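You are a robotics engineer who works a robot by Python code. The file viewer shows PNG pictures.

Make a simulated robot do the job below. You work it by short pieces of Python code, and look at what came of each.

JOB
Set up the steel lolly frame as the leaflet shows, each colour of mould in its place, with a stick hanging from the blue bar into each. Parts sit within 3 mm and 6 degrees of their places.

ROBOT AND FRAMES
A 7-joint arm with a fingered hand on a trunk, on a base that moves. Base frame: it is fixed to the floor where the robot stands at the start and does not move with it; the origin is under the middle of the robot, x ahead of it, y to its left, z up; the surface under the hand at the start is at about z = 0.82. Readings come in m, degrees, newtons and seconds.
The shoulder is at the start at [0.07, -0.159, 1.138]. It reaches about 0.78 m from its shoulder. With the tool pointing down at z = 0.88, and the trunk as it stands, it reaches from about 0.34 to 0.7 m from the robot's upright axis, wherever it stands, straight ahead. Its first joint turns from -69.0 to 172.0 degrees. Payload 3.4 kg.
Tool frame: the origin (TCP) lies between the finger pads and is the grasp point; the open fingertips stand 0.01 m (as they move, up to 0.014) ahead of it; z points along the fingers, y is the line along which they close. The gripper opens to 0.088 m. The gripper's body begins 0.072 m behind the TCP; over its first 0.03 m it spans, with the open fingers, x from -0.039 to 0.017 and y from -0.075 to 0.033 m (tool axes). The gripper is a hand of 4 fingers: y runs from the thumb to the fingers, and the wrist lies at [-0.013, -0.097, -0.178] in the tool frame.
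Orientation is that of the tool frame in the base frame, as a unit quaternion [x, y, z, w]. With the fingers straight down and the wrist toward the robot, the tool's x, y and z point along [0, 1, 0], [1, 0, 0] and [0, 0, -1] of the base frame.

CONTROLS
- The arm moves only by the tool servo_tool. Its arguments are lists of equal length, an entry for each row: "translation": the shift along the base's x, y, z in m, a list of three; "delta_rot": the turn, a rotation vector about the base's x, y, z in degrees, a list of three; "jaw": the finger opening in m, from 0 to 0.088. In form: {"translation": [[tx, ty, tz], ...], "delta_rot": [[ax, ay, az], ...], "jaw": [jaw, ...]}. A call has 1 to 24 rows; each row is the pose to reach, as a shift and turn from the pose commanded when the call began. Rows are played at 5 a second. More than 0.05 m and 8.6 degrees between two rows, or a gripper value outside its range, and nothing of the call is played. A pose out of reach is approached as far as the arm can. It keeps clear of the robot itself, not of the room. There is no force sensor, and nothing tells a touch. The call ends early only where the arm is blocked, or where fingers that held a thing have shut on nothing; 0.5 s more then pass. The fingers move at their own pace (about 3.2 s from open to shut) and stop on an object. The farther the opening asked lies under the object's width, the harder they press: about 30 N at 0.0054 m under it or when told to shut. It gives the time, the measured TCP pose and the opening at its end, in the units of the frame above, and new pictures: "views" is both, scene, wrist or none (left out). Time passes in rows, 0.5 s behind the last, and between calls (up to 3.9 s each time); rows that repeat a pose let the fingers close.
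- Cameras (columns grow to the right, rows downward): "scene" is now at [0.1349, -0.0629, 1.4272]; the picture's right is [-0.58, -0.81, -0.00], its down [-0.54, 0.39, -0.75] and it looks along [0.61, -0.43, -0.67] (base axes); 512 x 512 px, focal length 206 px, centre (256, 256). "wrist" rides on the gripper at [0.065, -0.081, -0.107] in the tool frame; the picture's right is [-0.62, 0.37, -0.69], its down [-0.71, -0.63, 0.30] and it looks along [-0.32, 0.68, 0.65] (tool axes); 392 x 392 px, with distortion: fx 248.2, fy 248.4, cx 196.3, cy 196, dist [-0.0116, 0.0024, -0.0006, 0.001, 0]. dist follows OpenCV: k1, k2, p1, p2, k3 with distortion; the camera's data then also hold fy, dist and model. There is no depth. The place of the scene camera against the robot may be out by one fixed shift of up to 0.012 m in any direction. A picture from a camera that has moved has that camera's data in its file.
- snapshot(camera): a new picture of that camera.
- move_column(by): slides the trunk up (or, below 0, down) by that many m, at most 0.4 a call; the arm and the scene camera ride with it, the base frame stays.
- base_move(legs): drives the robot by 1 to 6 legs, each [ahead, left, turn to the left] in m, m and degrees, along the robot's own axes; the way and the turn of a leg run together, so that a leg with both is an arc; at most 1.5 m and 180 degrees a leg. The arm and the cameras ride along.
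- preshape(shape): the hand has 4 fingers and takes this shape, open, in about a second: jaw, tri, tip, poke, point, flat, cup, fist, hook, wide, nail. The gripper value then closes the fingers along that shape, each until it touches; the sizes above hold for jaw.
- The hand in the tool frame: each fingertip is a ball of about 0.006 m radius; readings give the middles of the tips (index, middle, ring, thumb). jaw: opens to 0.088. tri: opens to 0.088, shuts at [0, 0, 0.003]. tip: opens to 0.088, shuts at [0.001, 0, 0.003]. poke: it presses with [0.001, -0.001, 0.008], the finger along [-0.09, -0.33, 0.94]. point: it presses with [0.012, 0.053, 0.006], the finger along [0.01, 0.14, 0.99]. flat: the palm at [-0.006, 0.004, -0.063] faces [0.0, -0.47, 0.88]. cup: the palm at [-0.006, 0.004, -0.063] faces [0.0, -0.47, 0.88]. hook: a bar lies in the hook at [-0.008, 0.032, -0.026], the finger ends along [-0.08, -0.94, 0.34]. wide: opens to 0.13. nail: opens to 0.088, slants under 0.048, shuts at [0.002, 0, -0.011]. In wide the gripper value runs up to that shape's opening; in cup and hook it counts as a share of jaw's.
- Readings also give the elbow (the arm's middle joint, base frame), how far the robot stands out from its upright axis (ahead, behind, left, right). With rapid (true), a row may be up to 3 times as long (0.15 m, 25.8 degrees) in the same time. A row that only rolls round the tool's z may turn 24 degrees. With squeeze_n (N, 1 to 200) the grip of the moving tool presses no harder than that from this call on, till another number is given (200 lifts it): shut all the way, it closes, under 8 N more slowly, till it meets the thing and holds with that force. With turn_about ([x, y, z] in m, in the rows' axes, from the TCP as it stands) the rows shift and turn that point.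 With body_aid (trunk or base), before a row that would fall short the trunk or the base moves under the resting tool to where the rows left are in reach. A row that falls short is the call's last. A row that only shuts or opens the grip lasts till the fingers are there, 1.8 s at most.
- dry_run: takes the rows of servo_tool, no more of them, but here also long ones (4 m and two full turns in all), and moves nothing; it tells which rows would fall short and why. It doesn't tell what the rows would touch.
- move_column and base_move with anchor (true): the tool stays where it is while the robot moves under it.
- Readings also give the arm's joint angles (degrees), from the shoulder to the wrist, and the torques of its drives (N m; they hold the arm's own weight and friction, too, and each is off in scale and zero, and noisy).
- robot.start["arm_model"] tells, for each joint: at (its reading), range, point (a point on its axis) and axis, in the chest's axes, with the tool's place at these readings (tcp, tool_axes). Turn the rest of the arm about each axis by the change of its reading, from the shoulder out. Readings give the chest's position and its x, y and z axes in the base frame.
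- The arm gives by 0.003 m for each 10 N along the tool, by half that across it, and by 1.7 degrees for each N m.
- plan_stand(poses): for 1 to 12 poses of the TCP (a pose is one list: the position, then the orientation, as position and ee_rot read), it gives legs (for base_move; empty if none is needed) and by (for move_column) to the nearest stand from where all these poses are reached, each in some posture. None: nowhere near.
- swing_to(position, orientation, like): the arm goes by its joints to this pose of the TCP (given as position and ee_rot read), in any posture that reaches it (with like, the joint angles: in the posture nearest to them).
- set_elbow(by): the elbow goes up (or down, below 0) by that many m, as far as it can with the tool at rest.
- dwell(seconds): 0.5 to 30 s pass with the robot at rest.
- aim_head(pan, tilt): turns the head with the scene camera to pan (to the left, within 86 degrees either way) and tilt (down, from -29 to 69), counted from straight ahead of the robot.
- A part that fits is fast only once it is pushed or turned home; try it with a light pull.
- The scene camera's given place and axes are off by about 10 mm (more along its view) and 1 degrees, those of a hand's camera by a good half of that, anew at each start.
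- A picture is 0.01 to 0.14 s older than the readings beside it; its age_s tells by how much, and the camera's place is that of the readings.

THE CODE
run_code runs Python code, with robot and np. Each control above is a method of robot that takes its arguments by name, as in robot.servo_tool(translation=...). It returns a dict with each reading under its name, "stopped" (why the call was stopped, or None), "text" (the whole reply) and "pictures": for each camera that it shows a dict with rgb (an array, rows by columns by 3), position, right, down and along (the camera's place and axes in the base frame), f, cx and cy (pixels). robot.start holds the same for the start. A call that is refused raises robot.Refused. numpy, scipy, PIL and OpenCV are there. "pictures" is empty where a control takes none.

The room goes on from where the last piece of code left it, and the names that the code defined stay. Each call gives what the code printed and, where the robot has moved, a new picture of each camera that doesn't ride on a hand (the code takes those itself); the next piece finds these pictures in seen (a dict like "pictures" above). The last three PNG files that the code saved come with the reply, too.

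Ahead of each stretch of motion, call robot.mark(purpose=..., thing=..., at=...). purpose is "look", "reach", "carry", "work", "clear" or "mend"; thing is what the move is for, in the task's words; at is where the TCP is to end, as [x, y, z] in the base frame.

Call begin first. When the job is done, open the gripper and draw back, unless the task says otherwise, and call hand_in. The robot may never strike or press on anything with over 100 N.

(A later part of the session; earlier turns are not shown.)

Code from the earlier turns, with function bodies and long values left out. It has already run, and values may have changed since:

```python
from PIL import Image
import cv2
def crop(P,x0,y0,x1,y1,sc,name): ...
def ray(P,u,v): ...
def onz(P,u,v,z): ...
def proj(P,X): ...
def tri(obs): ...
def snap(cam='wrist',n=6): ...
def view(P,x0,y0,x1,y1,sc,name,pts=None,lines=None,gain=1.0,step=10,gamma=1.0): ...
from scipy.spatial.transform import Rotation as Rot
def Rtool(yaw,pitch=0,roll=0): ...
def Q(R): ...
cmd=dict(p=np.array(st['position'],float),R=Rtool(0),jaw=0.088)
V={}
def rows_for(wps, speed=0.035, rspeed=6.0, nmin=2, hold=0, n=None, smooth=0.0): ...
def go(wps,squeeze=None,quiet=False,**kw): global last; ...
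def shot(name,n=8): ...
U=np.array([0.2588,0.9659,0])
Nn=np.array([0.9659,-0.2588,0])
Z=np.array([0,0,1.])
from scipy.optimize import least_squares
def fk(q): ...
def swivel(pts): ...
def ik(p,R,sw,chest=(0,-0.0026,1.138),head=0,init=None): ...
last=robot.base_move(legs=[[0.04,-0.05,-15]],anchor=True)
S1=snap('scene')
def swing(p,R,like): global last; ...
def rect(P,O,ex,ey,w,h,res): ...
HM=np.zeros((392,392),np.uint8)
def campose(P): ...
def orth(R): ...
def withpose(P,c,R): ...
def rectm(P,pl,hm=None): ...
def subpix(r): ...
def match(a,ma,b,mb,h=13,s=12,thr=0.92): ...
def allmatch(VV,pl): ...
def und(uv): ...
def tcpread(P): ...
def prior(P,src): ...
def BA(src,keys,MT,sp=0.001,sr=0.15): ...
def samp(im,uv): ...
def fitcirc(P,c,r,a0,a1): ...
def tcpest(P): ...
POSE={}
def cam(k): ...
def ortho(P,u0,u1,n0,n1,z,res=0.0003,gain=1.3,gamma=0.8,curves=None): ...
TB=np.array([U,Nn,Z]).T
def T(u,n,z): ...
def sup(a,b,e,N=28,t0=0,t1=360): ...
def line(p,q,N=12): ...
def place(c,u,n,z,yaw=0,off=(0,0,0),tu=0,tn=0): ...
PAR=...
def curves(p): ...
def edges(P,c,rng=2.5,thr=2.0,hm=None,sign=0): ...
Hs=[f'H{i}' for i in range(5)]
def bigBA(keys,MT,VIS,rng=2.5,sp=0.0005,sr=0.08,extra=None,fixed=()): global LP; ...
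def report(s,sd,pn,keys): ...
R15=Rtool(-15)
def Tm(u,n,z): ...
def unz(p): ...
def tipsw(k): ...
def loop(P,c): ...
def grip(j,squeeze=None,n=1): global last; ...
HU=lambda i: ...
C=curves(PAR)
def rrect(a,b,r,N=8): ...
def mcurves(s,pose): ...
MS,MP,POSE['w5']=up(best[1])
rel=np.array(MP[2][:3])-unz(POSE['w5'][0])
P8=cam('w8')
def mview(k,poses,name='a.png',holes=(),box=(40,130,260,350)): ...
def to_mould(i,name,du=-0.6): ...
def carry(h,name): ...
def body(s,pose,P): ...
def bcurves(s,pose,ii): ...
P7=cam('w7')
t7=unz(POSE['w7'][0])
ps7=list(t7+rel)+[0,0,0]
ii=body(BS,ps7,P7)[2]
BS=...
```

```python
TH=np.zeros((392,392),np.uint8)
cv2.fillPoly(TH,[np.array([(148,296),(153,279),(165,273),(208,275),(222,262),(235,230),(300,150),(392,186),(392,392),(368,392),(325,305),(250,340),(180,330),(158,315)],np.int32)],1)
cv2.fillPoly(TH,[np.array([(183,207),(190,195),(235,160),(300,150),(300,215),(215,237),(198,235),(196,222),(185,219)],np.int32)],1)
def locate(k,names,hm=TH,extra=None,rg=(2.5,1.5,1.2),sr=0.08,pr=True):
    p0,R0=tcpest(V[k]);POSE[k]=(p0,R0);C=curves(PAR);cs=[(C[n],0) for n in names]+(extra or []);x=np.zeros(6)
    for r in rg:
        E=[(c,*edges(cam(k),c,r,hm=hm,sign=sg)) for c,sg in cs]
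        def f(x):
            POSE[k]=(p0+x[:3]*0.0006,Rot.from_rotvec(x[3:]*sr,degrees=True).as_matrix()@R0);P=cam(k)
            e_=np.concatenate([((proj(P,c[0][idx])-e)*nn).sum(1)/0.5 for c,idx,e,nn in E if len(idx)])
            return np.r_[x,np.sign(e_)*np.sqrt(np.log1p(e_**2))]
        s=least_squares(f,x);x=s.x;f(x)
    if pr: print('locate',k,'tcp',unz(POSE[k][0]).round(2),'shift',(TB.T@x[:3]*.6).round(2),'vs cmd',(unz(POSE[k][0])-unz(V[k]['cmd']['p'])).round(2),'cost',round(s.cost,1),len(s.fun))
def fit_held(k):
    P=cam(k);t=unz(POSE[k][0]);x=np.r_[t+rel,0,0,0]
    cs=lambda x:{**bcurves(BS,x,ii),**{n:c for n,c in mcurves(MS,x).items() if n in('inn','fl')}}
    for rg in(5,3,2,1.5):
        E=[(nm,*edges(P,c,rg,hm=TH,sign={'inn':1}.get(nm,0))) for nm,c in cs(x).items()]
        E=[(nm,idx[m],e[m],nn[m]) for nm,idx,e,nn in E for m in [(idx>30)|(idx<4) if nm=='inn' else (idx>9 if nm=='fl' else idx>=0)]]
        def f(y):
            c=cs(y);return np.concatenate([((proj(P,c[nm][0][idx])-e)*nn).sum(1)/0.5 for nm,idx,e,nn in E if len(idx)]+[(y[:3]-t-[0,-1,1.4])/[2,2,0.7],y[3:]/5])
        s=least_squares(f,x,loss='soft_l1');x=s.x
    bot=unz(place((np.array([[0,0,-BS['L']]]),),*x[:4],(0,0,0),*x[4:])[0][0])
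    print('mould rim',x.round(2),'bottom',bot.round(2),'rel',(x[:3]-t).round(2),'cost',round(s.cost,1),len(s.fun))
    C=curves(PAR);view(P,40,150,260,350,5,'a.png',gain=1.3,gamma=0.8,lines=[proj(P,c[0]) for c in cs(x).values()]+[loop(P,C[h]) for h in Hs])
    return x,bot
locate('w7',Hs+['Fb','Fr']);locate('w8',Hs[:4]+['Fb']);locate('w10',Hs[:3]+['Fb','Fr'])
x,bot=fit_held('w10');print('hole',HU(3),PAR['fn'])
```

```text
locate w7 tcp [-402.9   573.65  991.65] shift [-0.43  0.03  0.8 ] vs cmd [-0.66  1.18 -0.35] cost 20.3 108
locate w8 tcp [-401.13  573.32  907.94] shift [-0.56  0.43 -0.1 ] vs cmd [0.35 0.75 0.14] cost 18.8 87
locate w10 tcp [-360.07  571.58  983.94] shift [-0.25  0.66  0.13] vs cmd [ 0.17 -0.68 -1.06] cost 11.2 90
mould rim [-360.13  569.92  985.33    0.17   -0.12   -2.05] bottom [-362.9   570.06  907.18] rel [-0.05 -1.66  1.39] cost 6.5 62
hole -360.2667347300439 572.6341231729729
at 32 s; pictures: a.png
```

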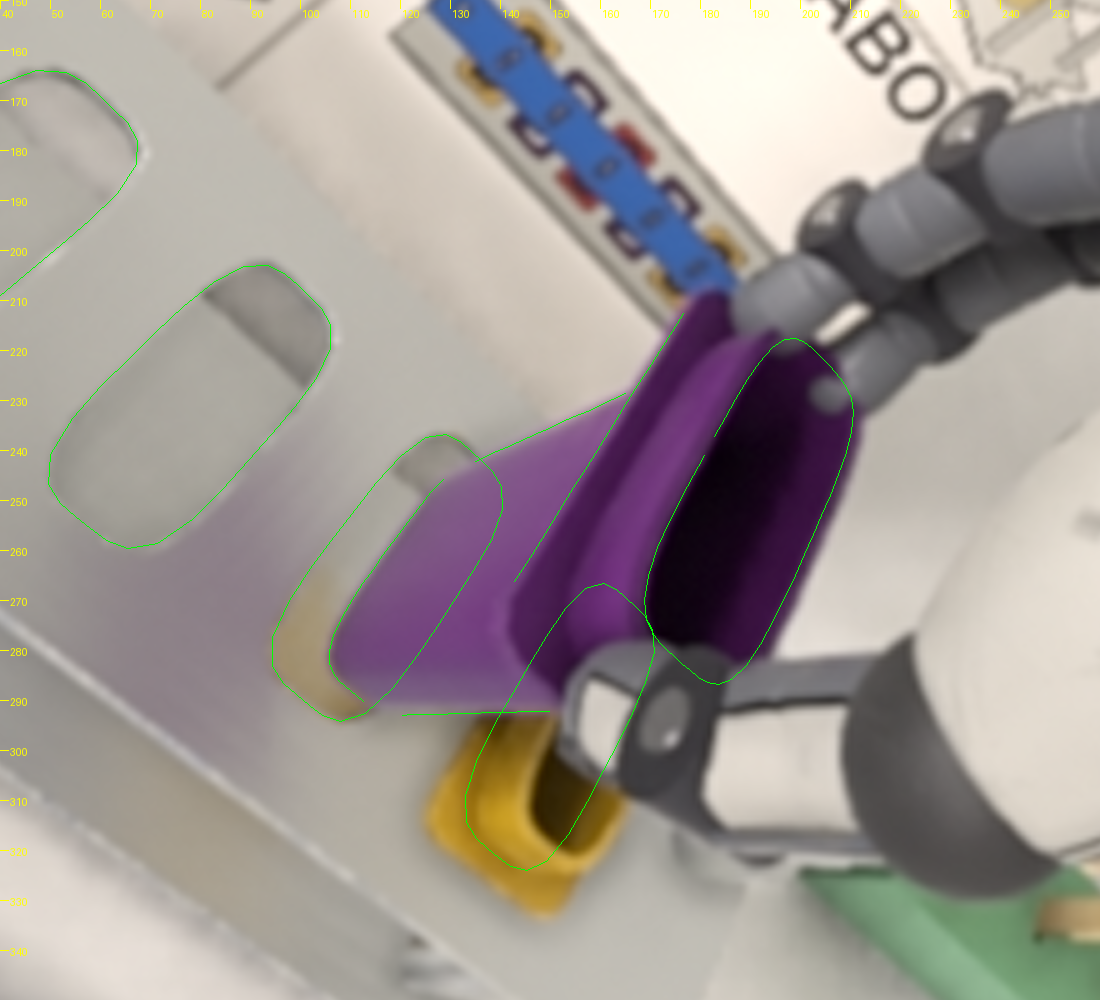

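```python
def insert(k,x,h):
    p,R=POSE[k];dR=Rot.from_rotvec(-0.85*(U*x[4]+Nn*x[5]+Z*x[3]),degrees=True).as_matrix()
    off=dR@(p-Tm(*x[:3]));err=0.4*(p-cmd['p'])+0.6*Tm(0.2,0.5,0.3)
    tgt=Tm(HU(h),PAR['fn'],PAR['fz']+13.2)+off-err;Rn=dR@cmd['R']
    go([(tgt+Z*0.072,Rn,None),(tgt,Rn,None)],speed=0.014,rspeed=3)
insert('w10',x,3)
shot('w11');locate('w11',Hs[:3]+['Fb']);mview('w11',[[HU(3),PAR['fn'],PAR['fz']+13,0,0,0]],holes=(1,2))
```

```text
t 33.9 n 8 pos [0.4622, -0.4967, 0.9081] err mm [0.8 0.  0.3] rot [0.06 0.12 0.11] open 0.0397 stopped None
   q [135.3, 65.6, 23.4, 101.6, -100.1, -31.0, 39.7] tau [7.39, -5.98, 5.97, -0.61, 0.0, 0.59, 0.15]
w11 cam in tool [ 0.0651 -0.0811 -0.1067] [-0.3199  0.6843  0.6554]
locate w11 tcp [-359.48  575.53  907.66] shift [ 0.2   0.57 -0.53] vs cmd [ 0.89  1.27 -0.15] cost 19.6 90
w11 [-359.7  575.   908.2]
at 34 s; pictures: scene, a.png
```

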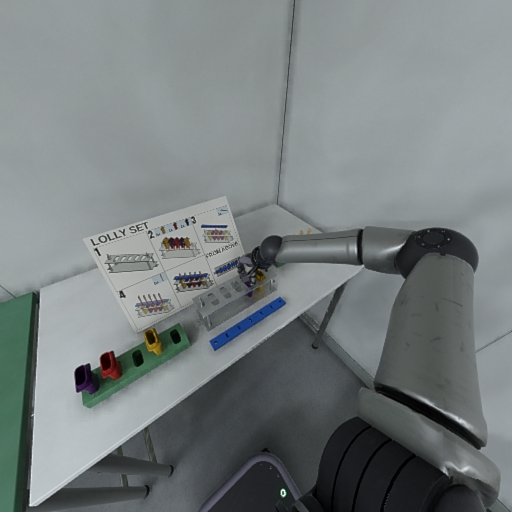

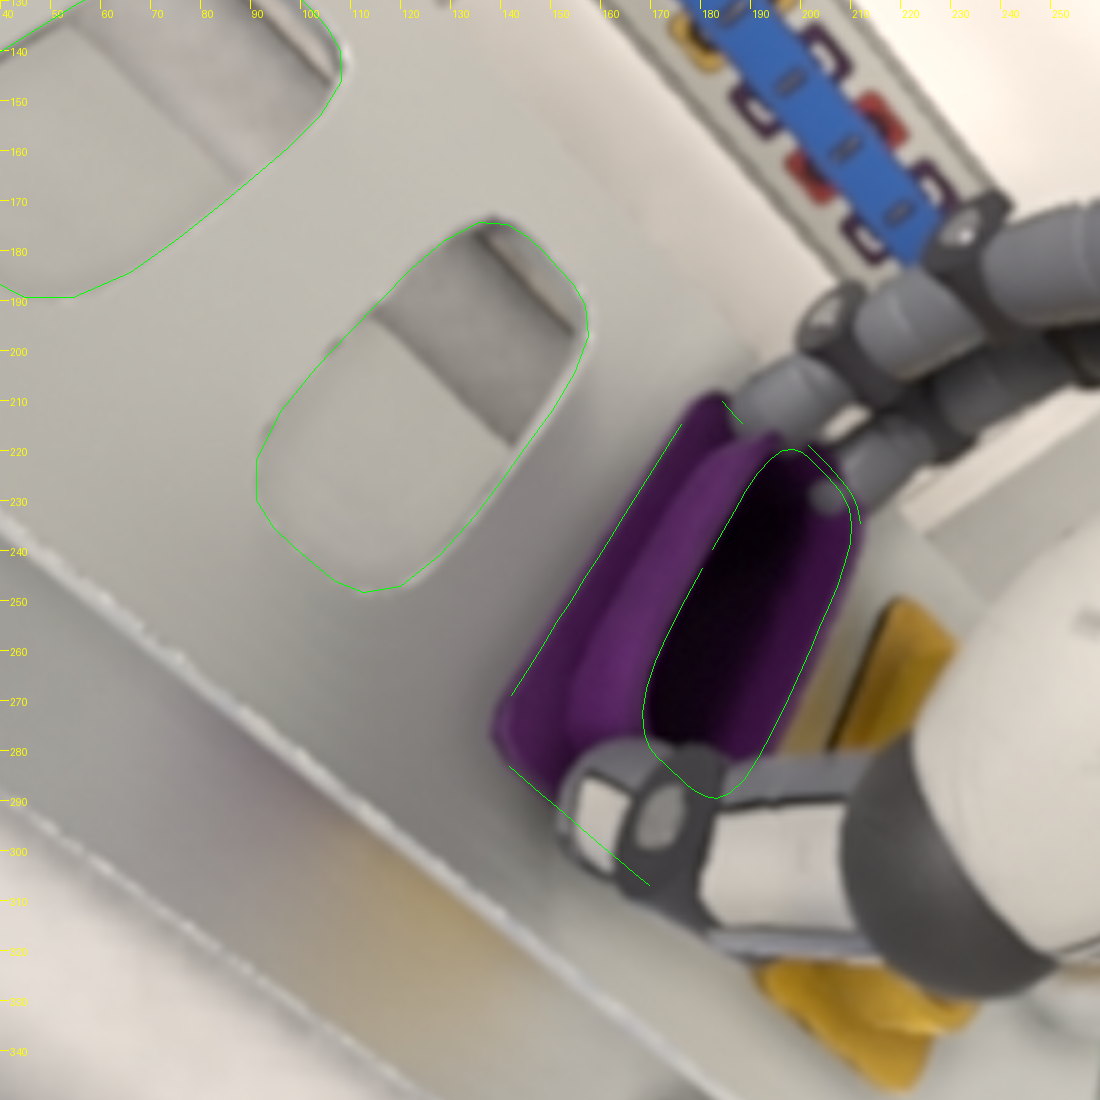

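```python
def to_mould(i,name,du=-0.6,n=551.8):
    a=unz(cmd['p'])
    robot.mark(purpose='clear',thing='mould',at=Tm(a[0],a[1],955).tolist())
    grip(0.066)
    g=Tm(MP[i][0]+du,n,906.5)
    robot.mark(purpose='reach',thing=name,at=g.tolist())
    wps=[(Tm(a[0],a[1],960),R15,0.066),(Tm(-190,565,964),R15,0.066),(Tm(MP[i][0]+du,n,955),R15,0.066),(g,R15,0.066)]
    rows,_=rows_for(wps,speed=0.033,smooth=0.7);d=robot.dry_run(**rows)['text'];assert d.startswith('every'),d
    go(wps,speed=0.033,smooth=0.7)
to_mould(1,'red mould',du=-0.8)
shot('w12');mview('w12',[MP[1]])
```

```text
t 35.1 unz [-359.6  574.7  906.2] open 0.0667 stopped None [[0.0067, 0.0377, 0.003], [-0.007, 0.0404, 0.0042], [-0.0209, -0.0047, -0.0475], [-0.0006, -0.04, 0.0033]] [8.53, -5.94, 6.38, -1.5, -0.04, 0.38, 0.01]
t 40.1 n 21 pos [0.5482, -0.0926, 0.907] err mm [2.  0.9 0.5] rot [ 0.07 -0.09  0.14] open 0.0662 stopped None
   q [117.6, 1.7, 50.7, 97.6, -108.0, -52.9, 105.3] tau [10.96, 2.02, 4.7, -2.96, -0.44, 0.05, 0.09]
w12 cam in tool [ 0.0634 -0.081  -0.1062] [-0.3243  0.683   0.6545]
w12 [ 51.9 553.5 906.9]
at 40 s; pictures: scene, a.png
```

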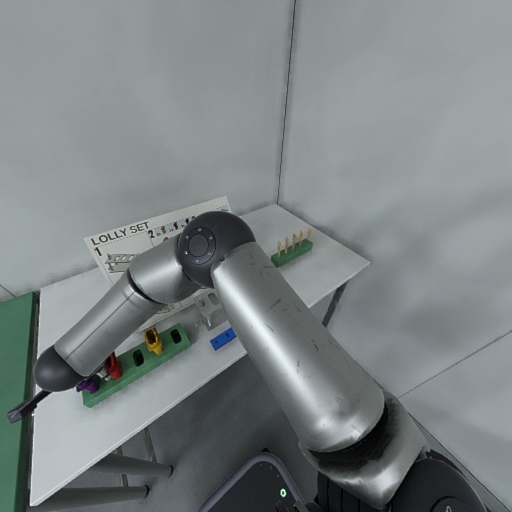

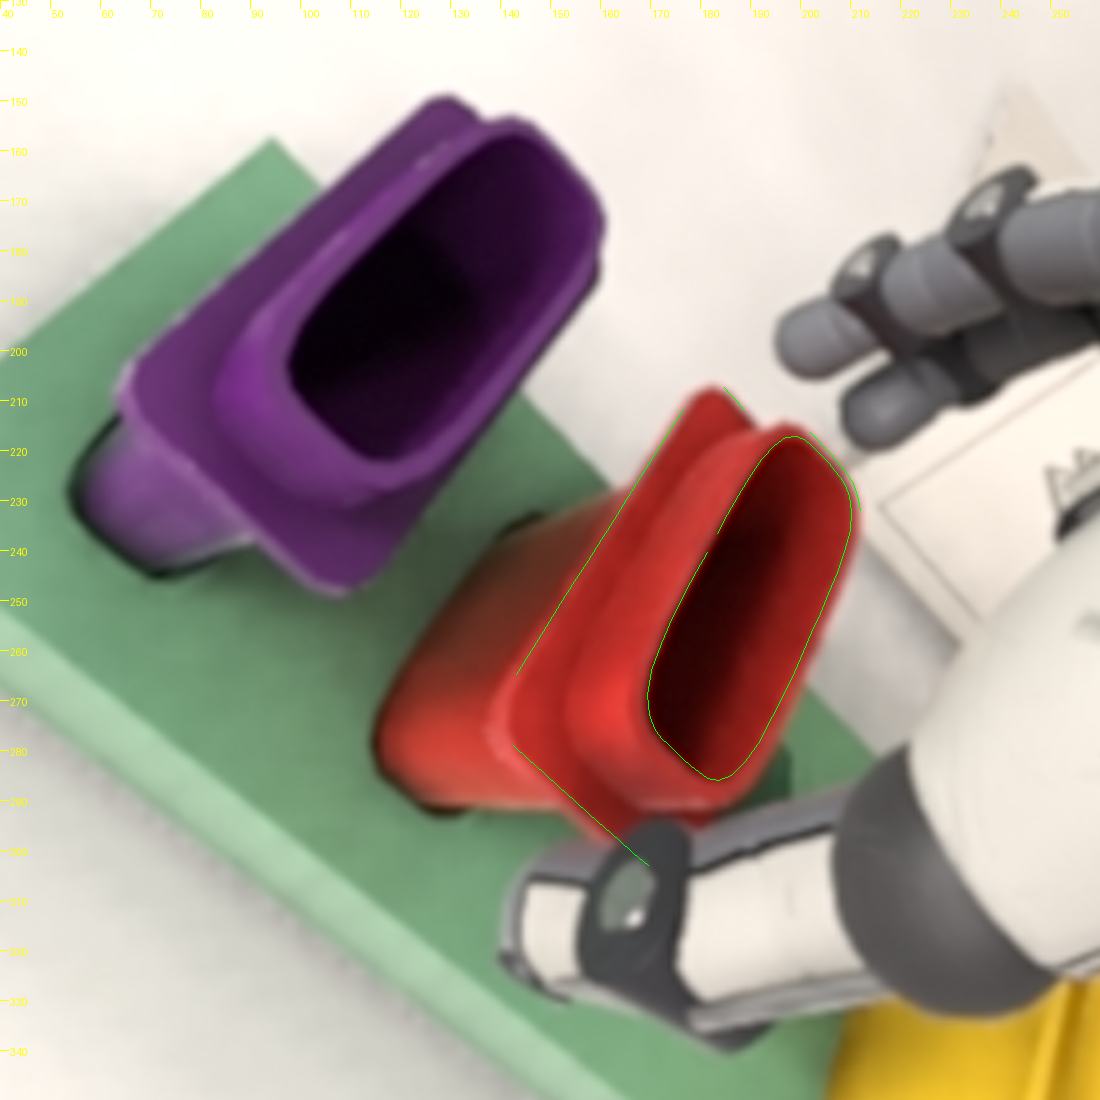

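```python
def carry(h,name):
    grip(0.0,10)
    assert 0.036<last['opening']<0.048
    a=unz(cmd['p'])
    robot.mark(purpose='carry',thing=name,at=Tm(HU(h),PAR['fn'],907).tolist())
    go([(Tm(a[0],a[1],1010),R15,None),(Tm(-170,566,1024),R15,None),(Tm(max(-235,HU(h)),573,1024),R15,None),(Tm(HU(h),573.7,1004),R15,None),(Tm(HU(h),573.7,985),R15,None)],speed=0.034,smooth=0.6)
carry(2,'red mould')
shot('w13');locate('w13',Hs[:2]+['Fb','Fl'])
x,bot=fit_held('w13');print('hole',HU(2),PAR['fn'])
view(cam('w13'),0,60,200,300,5,'b.png',gain=1.3)
```

```text
t 42.1 unz [ 52.5 553.6 906.8] open 0.0395 stopped None [[0.0076, 0.0251, 0.004], [-0.0086, 0.0262, 0.0032], [-0.0206, -0.0055, -0.0505], [-0.0002, -0.0273, 0.0032]] [11.48, 2.54, 5.12, -2.48, -0.32, -0.03, 0.05]
t 46.7 n 20 pos [0.4715, -0.4552, 0.9849] err mm [-0.3  0.7 -0.1] rot [ 0.07 -0.09  0.14] open 0.0387 stopped None
   q [139.2, 66.6, 35.7, 107.7, -99.7, -47.5, 42.4] tau [7.93, -5.63, 6.63, -1.32, -0.27, 0.45, 0.09]
w13 cam in tool [ 0.065  -0.0793 -0.1069] [-0.3239  0.6828  0.6549]
locate w13 tcp [-317.65  574.09  985.17] shift [-0.23  0.06  0.07] vs cmd [0.61 0.43 0.17] cost 10.2 73
mould rim [-318.11  572.47  986.17    0.13    0.4     0.58] bottom [-317.3   571.89  907.97] rel [-0.46 -1.62  0.99] cost 17.4 68
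hole -318.2736780844396 572.6341231729729
at 47 s; pictures: scene, a.png, b.png
```

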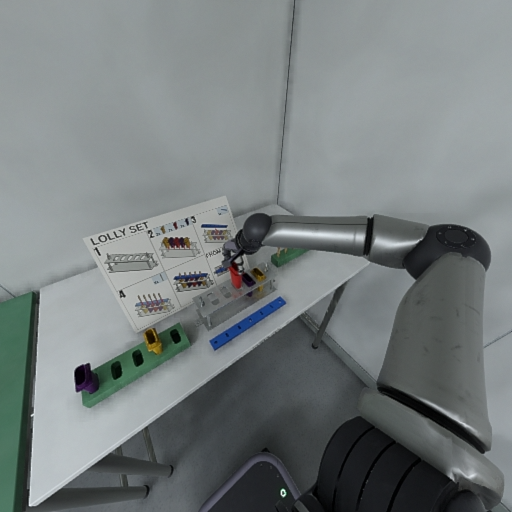

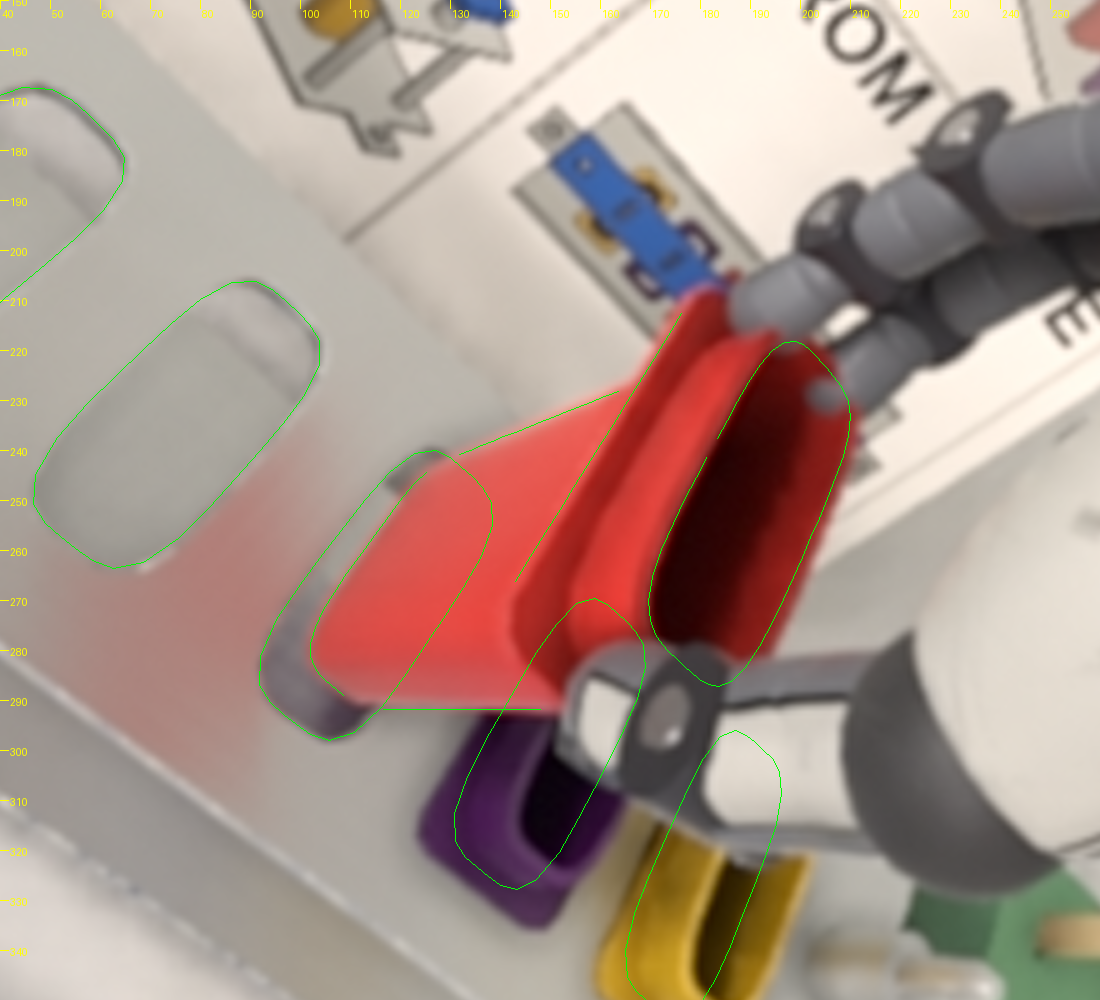

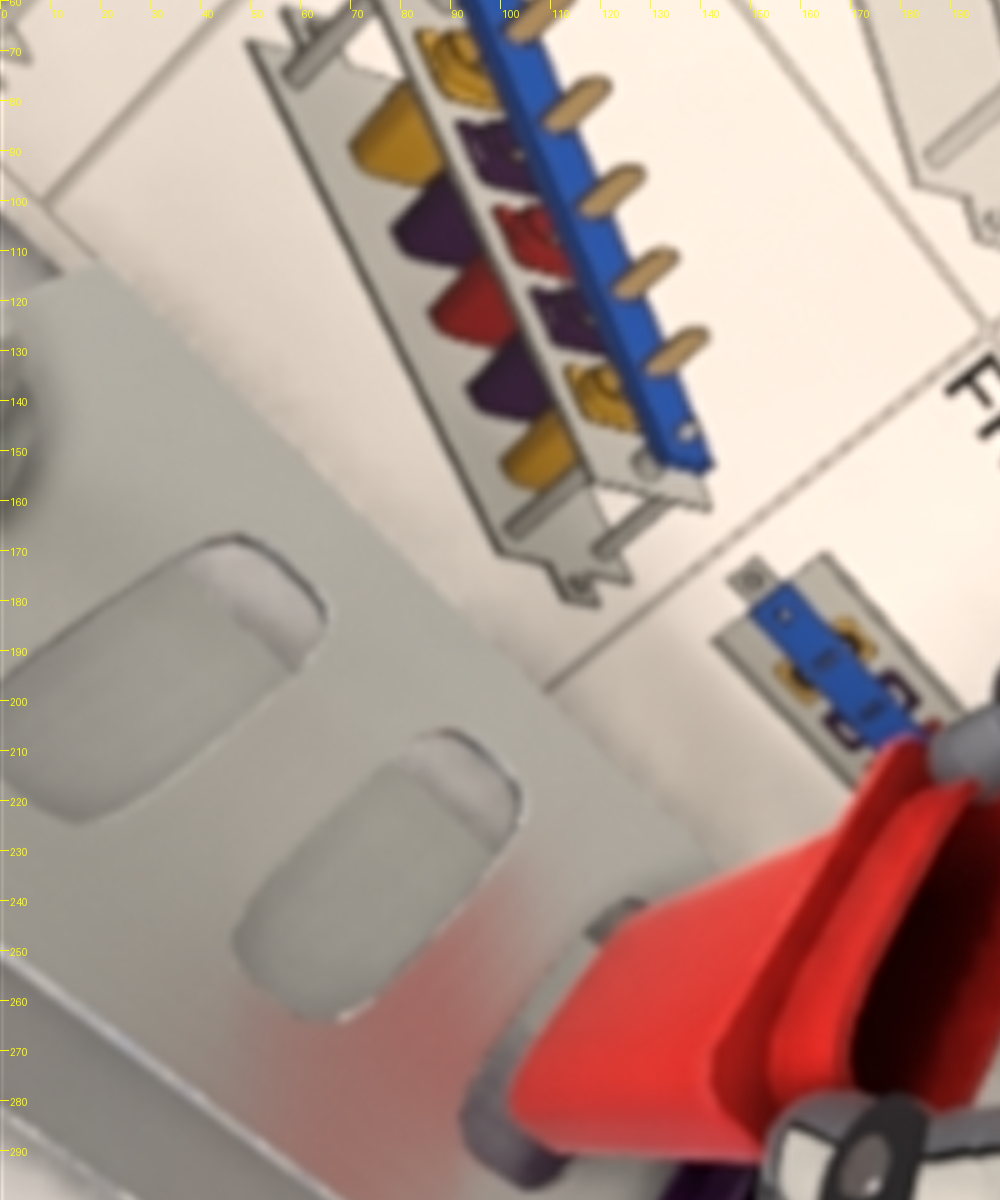

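```python
insert('w13',x,2)
shot('w14');locate('w14',Hs[:2]+['Fb']);mview('w14',[[HU(2),PAR['fn'],PAR['fz']+13,0,0,0]],holes=(0,1))
```

```text
t 48.7 n 8 pos [0.4718, -0.4555, 0.9086] err mm [-0.1  0.4  0.9] rot [-0.03  0.04  0.25] open 0.0386 stopped None
   q [129.4, 64.2, 32.0, 107.2, -112.7, -37.4, 53.5] tau [7.15, -3.62, 5.5, -0.54, -0.08, 0.18, 0.06]
w14 cam in tool [ 0.0645 -0.0798 -0.1061] [-0.3236  0.6821  0.6558]
locate w14 tcp [-317.92  574.47  908.42] shift [-0.08  0.32  0.02] vs cmd [0.27 0.67 0.7 ] cost 12.3 65
w14 [-317.8  574.1  908.4]
at 49 s; pictures: scene, a.png
```

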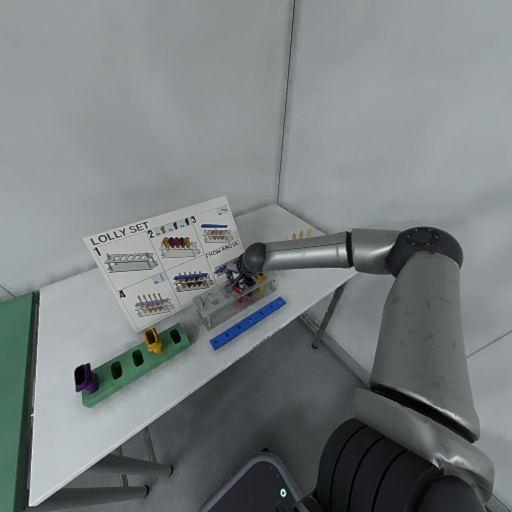

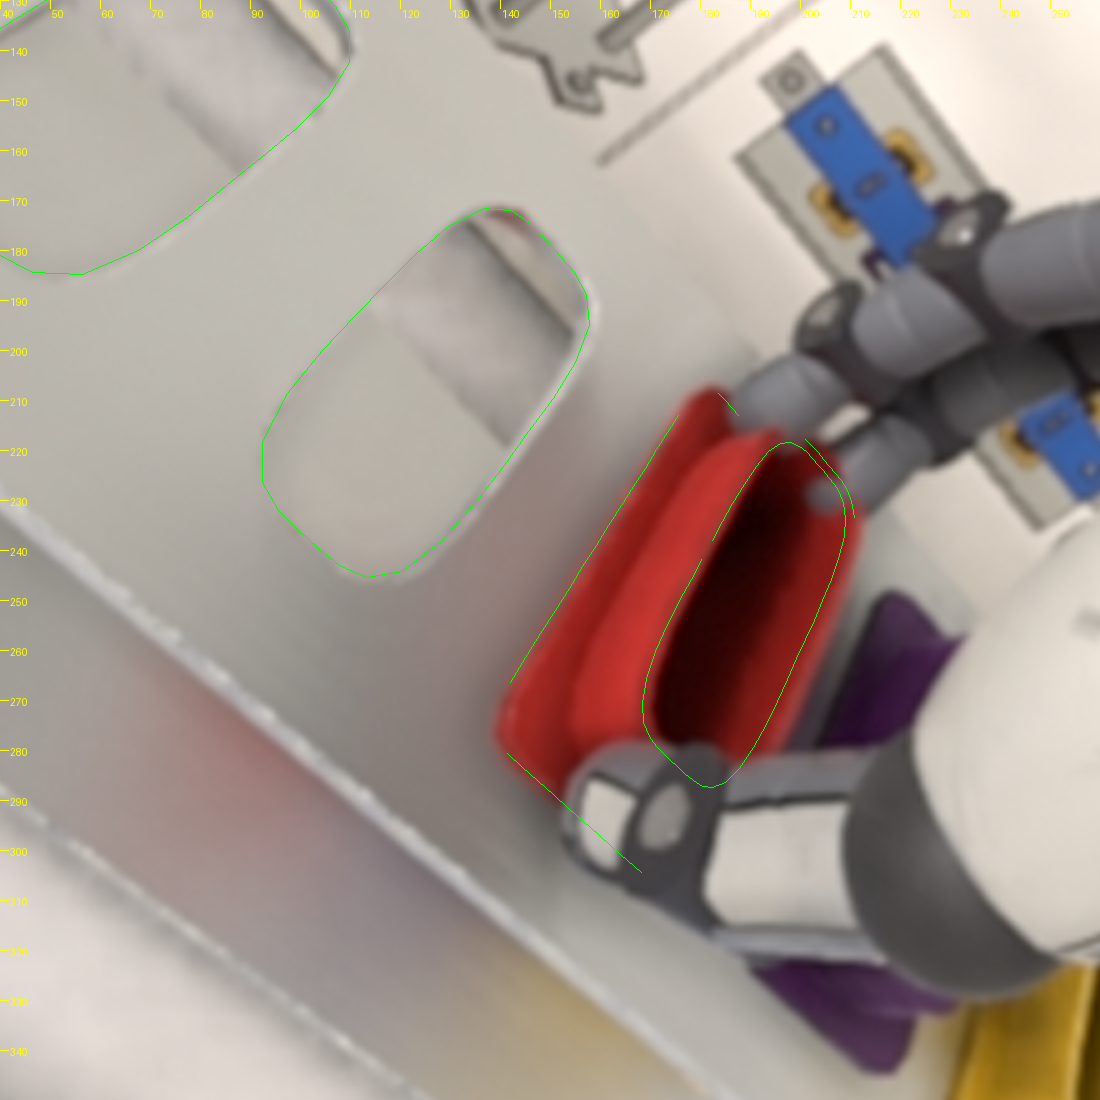

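```python
to_mould(0,'purple mould',du=-0.9)
shot('w15');mview('w15',[MP[0]])
```

```text
t 50.0 unz [-318.4  573.3  906.6] open 0.0688 stopped None [[0.0083, 0.0393, 0.0039], [-0.0083, 0.0398, 0.0029], [-0.0213, -0.0068, -0.0477], [-0.0001, -0.0391, 0.0034]] [8.81, -4.68, 6.28, -1.12, -0.16, 0.31, 0.03]
t 55.4 n 21 pos [0.5592, -0.0432, 0.9076] err mm [0.1 2.1 1.1] rot [ 0.16 -0.02 -0.11] open 0.0687 stopped None
   q [111.9, -4.5, 56.9, 88.4, -106.7, -58.6, 102.1] tau [12.11, 3.19, 5.31, -2.22, -0.41, -0.1, 0.07]
w15 cam in tool [ 0.0646 -0.0794 -0.1055] [-0.3204  0.6852  0.6541]
w15 [103.2 552.2 907.1]
at 55 s; pictures: scene, a.png
```

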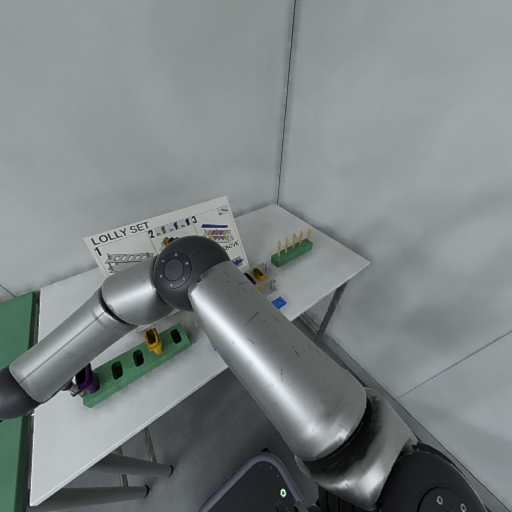

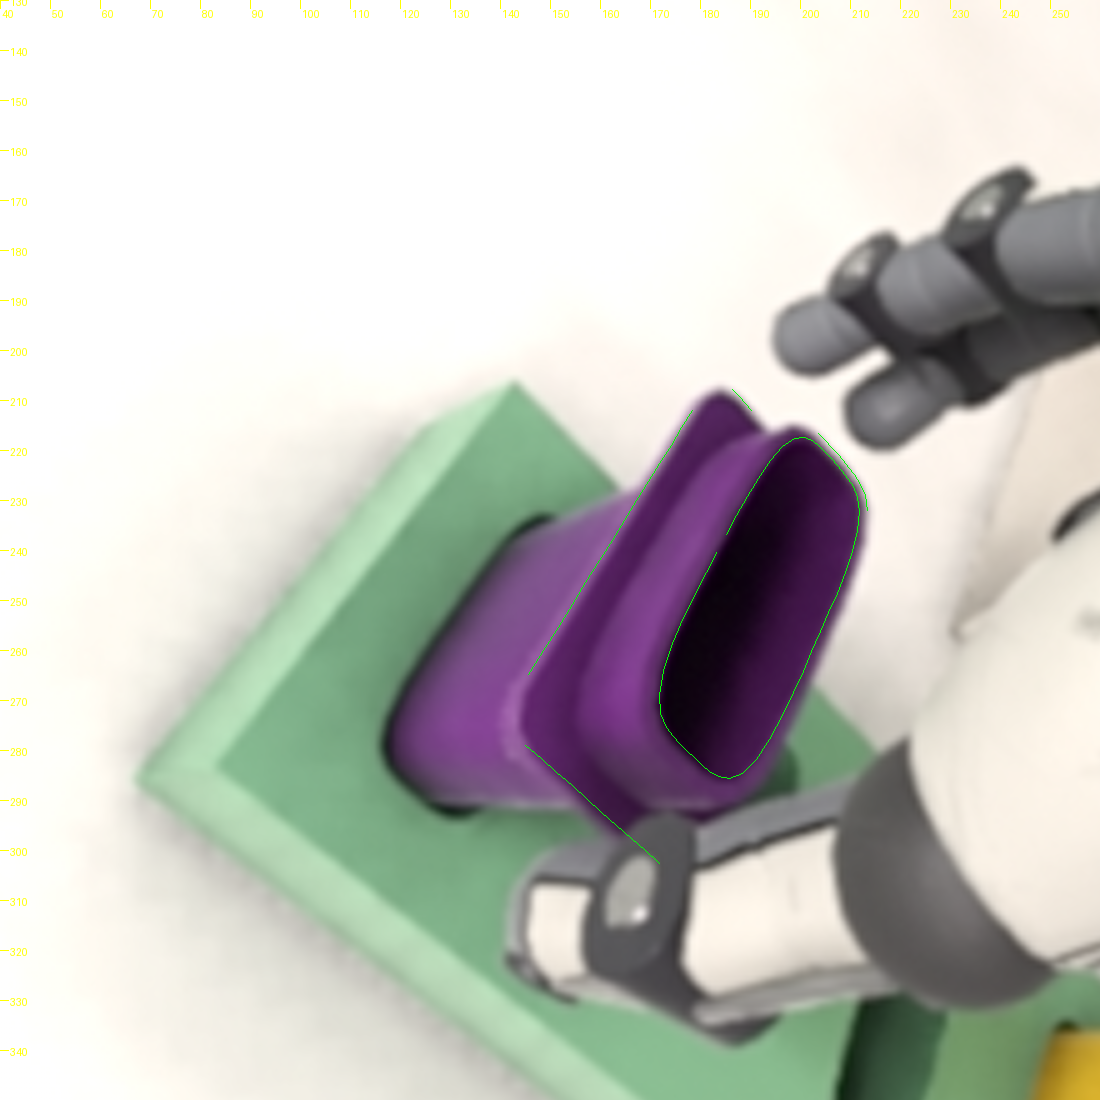

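```python
carry(1,'purple mould')
shot('w16');locate('w16',Hs[:1]+['Fb','Fl'])
x,bot=fit_held('w16');print('hole',HU(1),PAR['fn'])
view(cam('w16'),0,110,120,280,7,'b.png',gain=1.3)
```

```text
t 57.9 unz [102.8 551.1 907.6] open 0.0397 stopped None [[0.0072, 0.0218, 0.0029], [-0.0081, 0.0246, 0.0033], [-0.0205, -0.0052, -0.052], [-0.0003, -0.0303, 0.0017]] [11.67, 2.8, 5.23, -2.33, -0.35, -0.01, 0.06]
t 62.5 n 20 pos [0.4811, -0.4174, 0.986] err mm [-1.5 -2.1  1. ] rot [-0.07  0.09 -0.11] open 0.0391 stopped None
   q [132.1, 64.0, 44.7, 110.8, -104.3, -51.5, 50.7] tau [8.26, -3.55, 6.63, -1.43, -0.32, 0.41, 0.09]
w16 cam in tool [ 0.0669 -0.0799 -0.1058] [-0.3221  0.6827  0.6559]
locate w16 tcp [-276.99  573.74  985.54] shift [ 0.43  0.46 -0.09] vs cmd [-0.73  0.07  0.54] cost 9.7 45
mould rim [-277.74  569.8   986.78   -0.3    -0.62    0.4 ] bottom [-277.19  570.61  908.59] rel [-0.75 -3.93  1.24] cost 9.6 63
hole -276.28062143883534 572.6341231729729
at 62 s; pictures: scene, a.png, b.png
```

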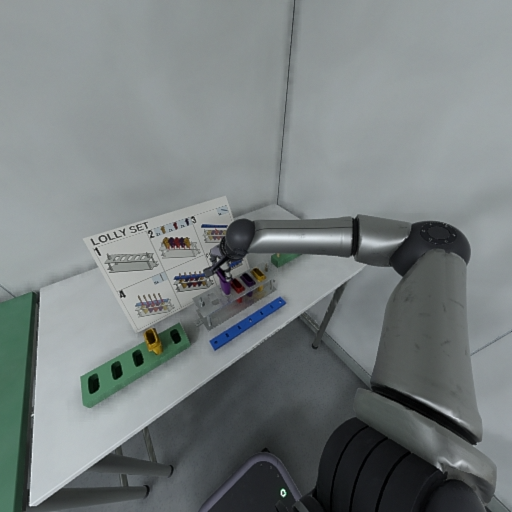

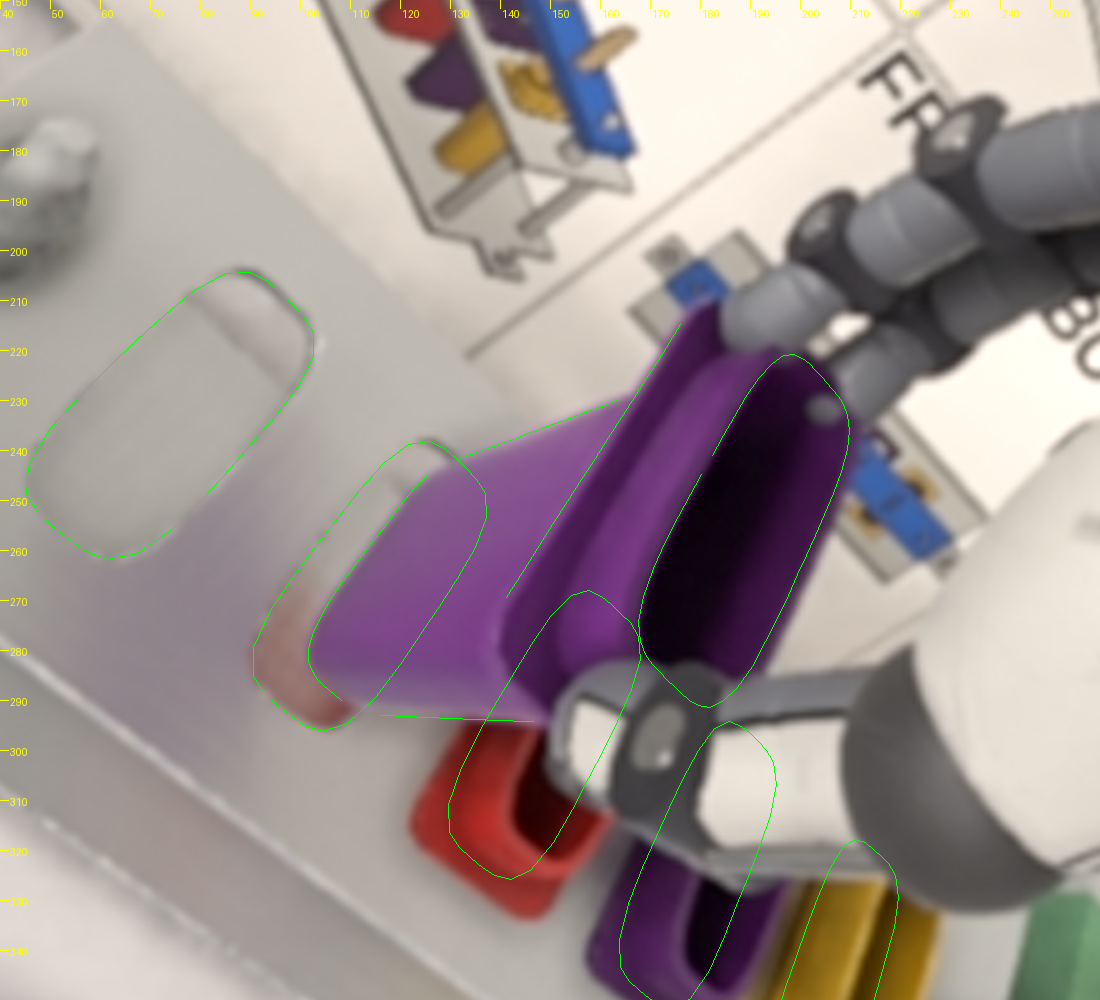

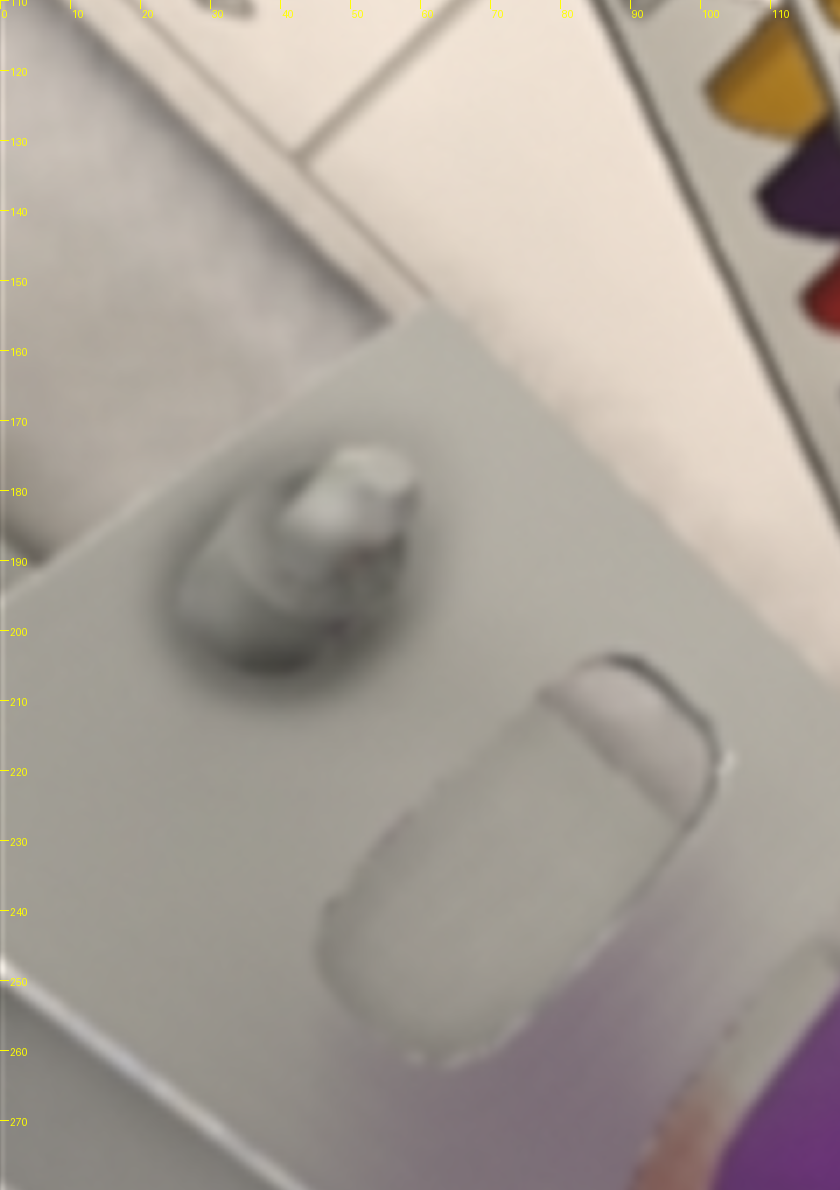

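```python
insert('w16',x,1)
shot('w17');locate('w17',Hs[:1]+['Fb','Fl']);mview('w17',[[HU(1),PAR['fn'],PAR['fz']+13,0,0,0]],holes=(0,),box=(20,90,250,350))
S=snap('scene')
a=np.hstack([S1['rgb'][300:415,65:205],S['rgb'][300:415,65:205]]);Image.fromarray(np.clip(a*1.3,0,255).astype(np.uint8)).resize((1400,575),Image.BICUBIC).save('b.png')
```

```text
t 64.6 n 8 pos [0.4846, -0.4163, 0.9086] err mm [-0.7 -1.2  1.3] rot [-0.05  0.09 -0.28] open 0.0391 stopped None
   q [121.2, 61.5, 42.3, 109.2, -116.6, -43.1, 60.3] tau [7.58, -2.2, 5.46, -0.78, -0.21, 0.21, 0.06]
w17 cam in tool [ 0.0642 -0.0812 -0.1057] [-0.3226  0.6854  0.6529]
locate w17 tcp [-276.37  576.1   908.84] shift [0.41 0.29 0.57] vs cmd [-1.02 -0.13  1.56] cost 9.2 46
w17 [-276.8  575.8  908.3]
at 65 s; pictures: scene, a.png, b.png
```

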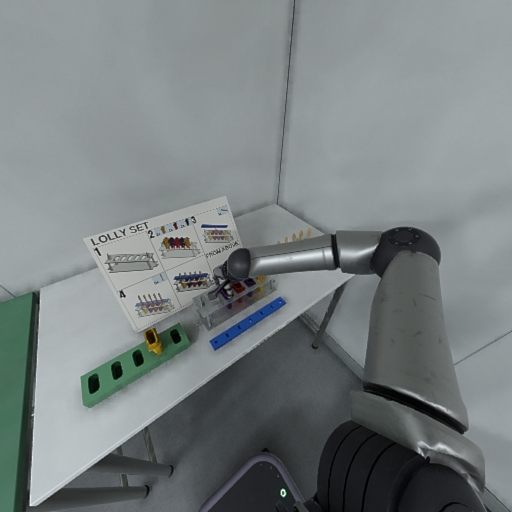

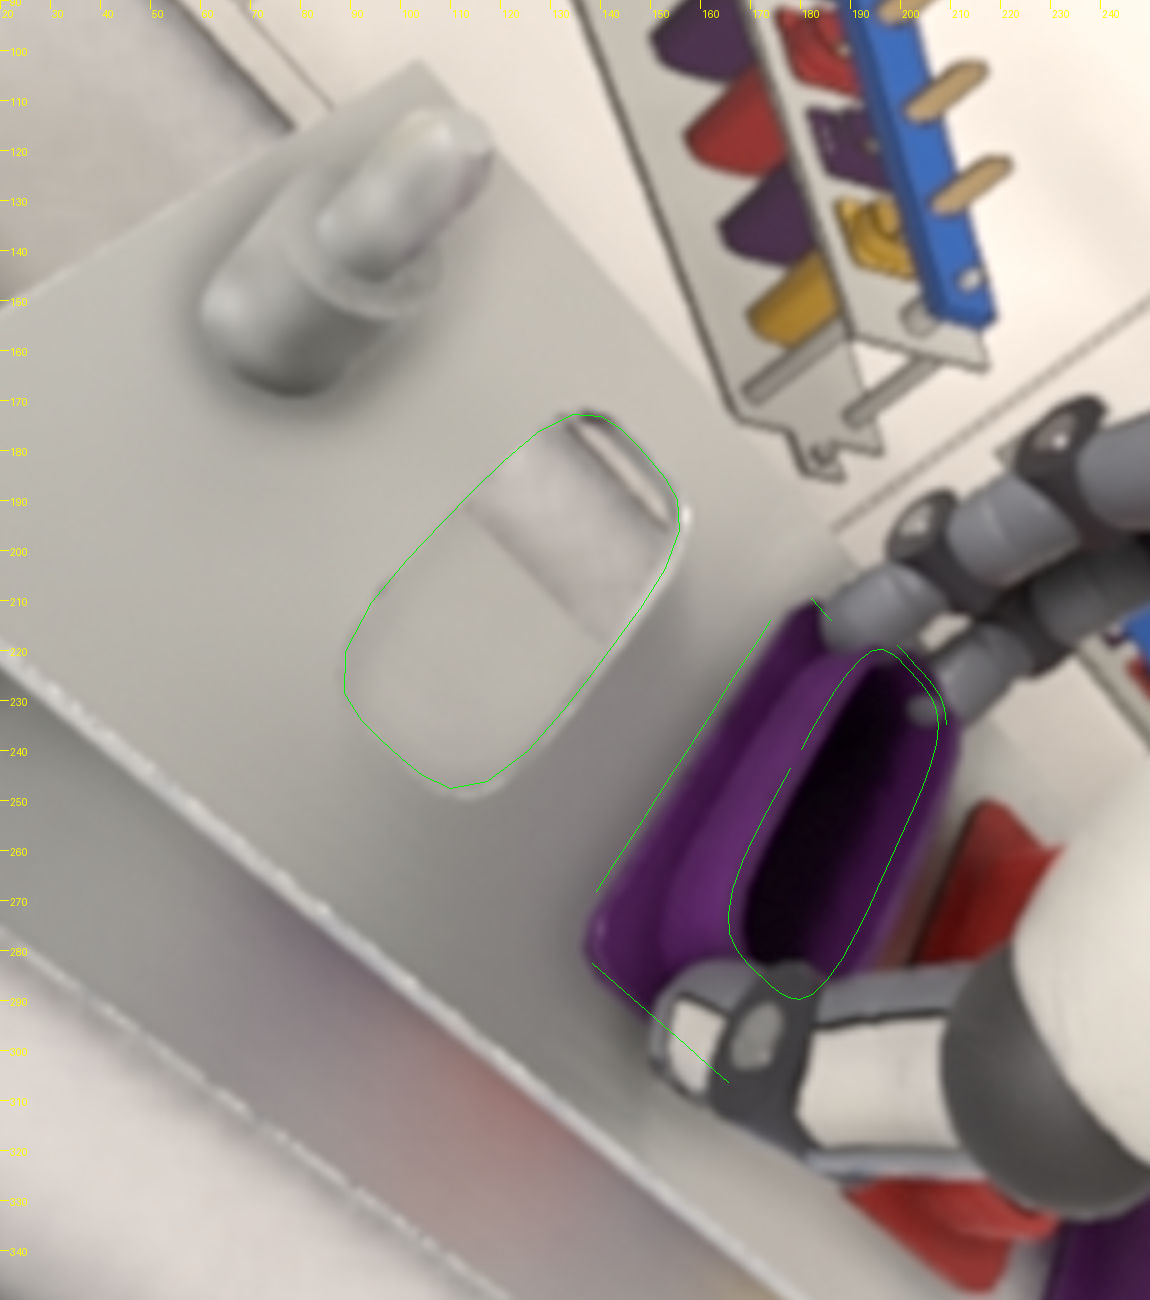

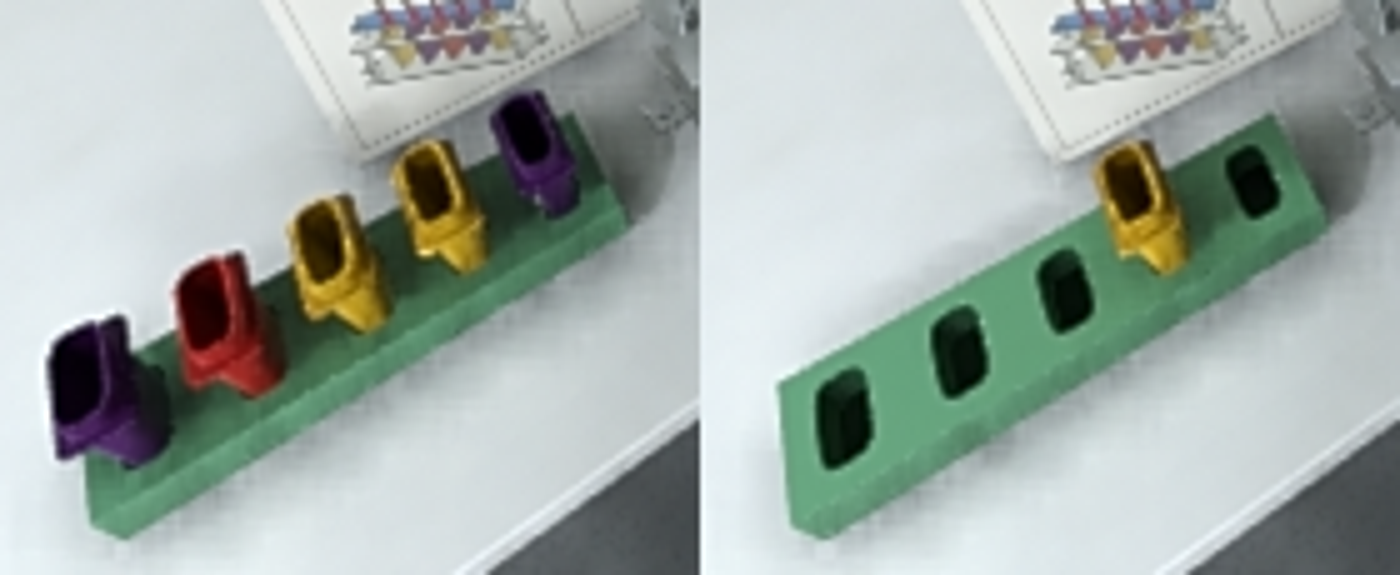

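```python
to_mould(3,'yellow mould',du=-0.3)
shot('w18');mview('w18',[MP[3]])
```

```text
t 66.4 unz [-277.7  576.6  905.6] open 0.0659 stopped None [[0.0071, 0.0394, 0.0035], [-0.0069, 0.0395, 0.003], [-0.0207, -0.0062, -0.0466], [-0.0002, -0.0394, 0.002]] [9.21, -3.41, 6.7, -1.12, -0.17, 0.25, 0.1]
t 69.7 n 14 pos [0.5193, -0.1905, 0.9063] err mm [-1.1 -0.8 -0.2] rot [0.09 0.07 0.05] open 0.0659 stopped None
   q [113.3, 25.6, 54.2, 111.2, -120.7, -57.9, 98.7] tau [10.67, 0.08, 5.61, -1.22, -0.42, 0.08, 0.07]
w18 cam in tool [ 0.0658 -0.0807 -0.1069] [-0.3244  0.6833  0.654 ]
w18 [-49.  551.  906.5]
at 70 s; pictures: scene, a.png
```

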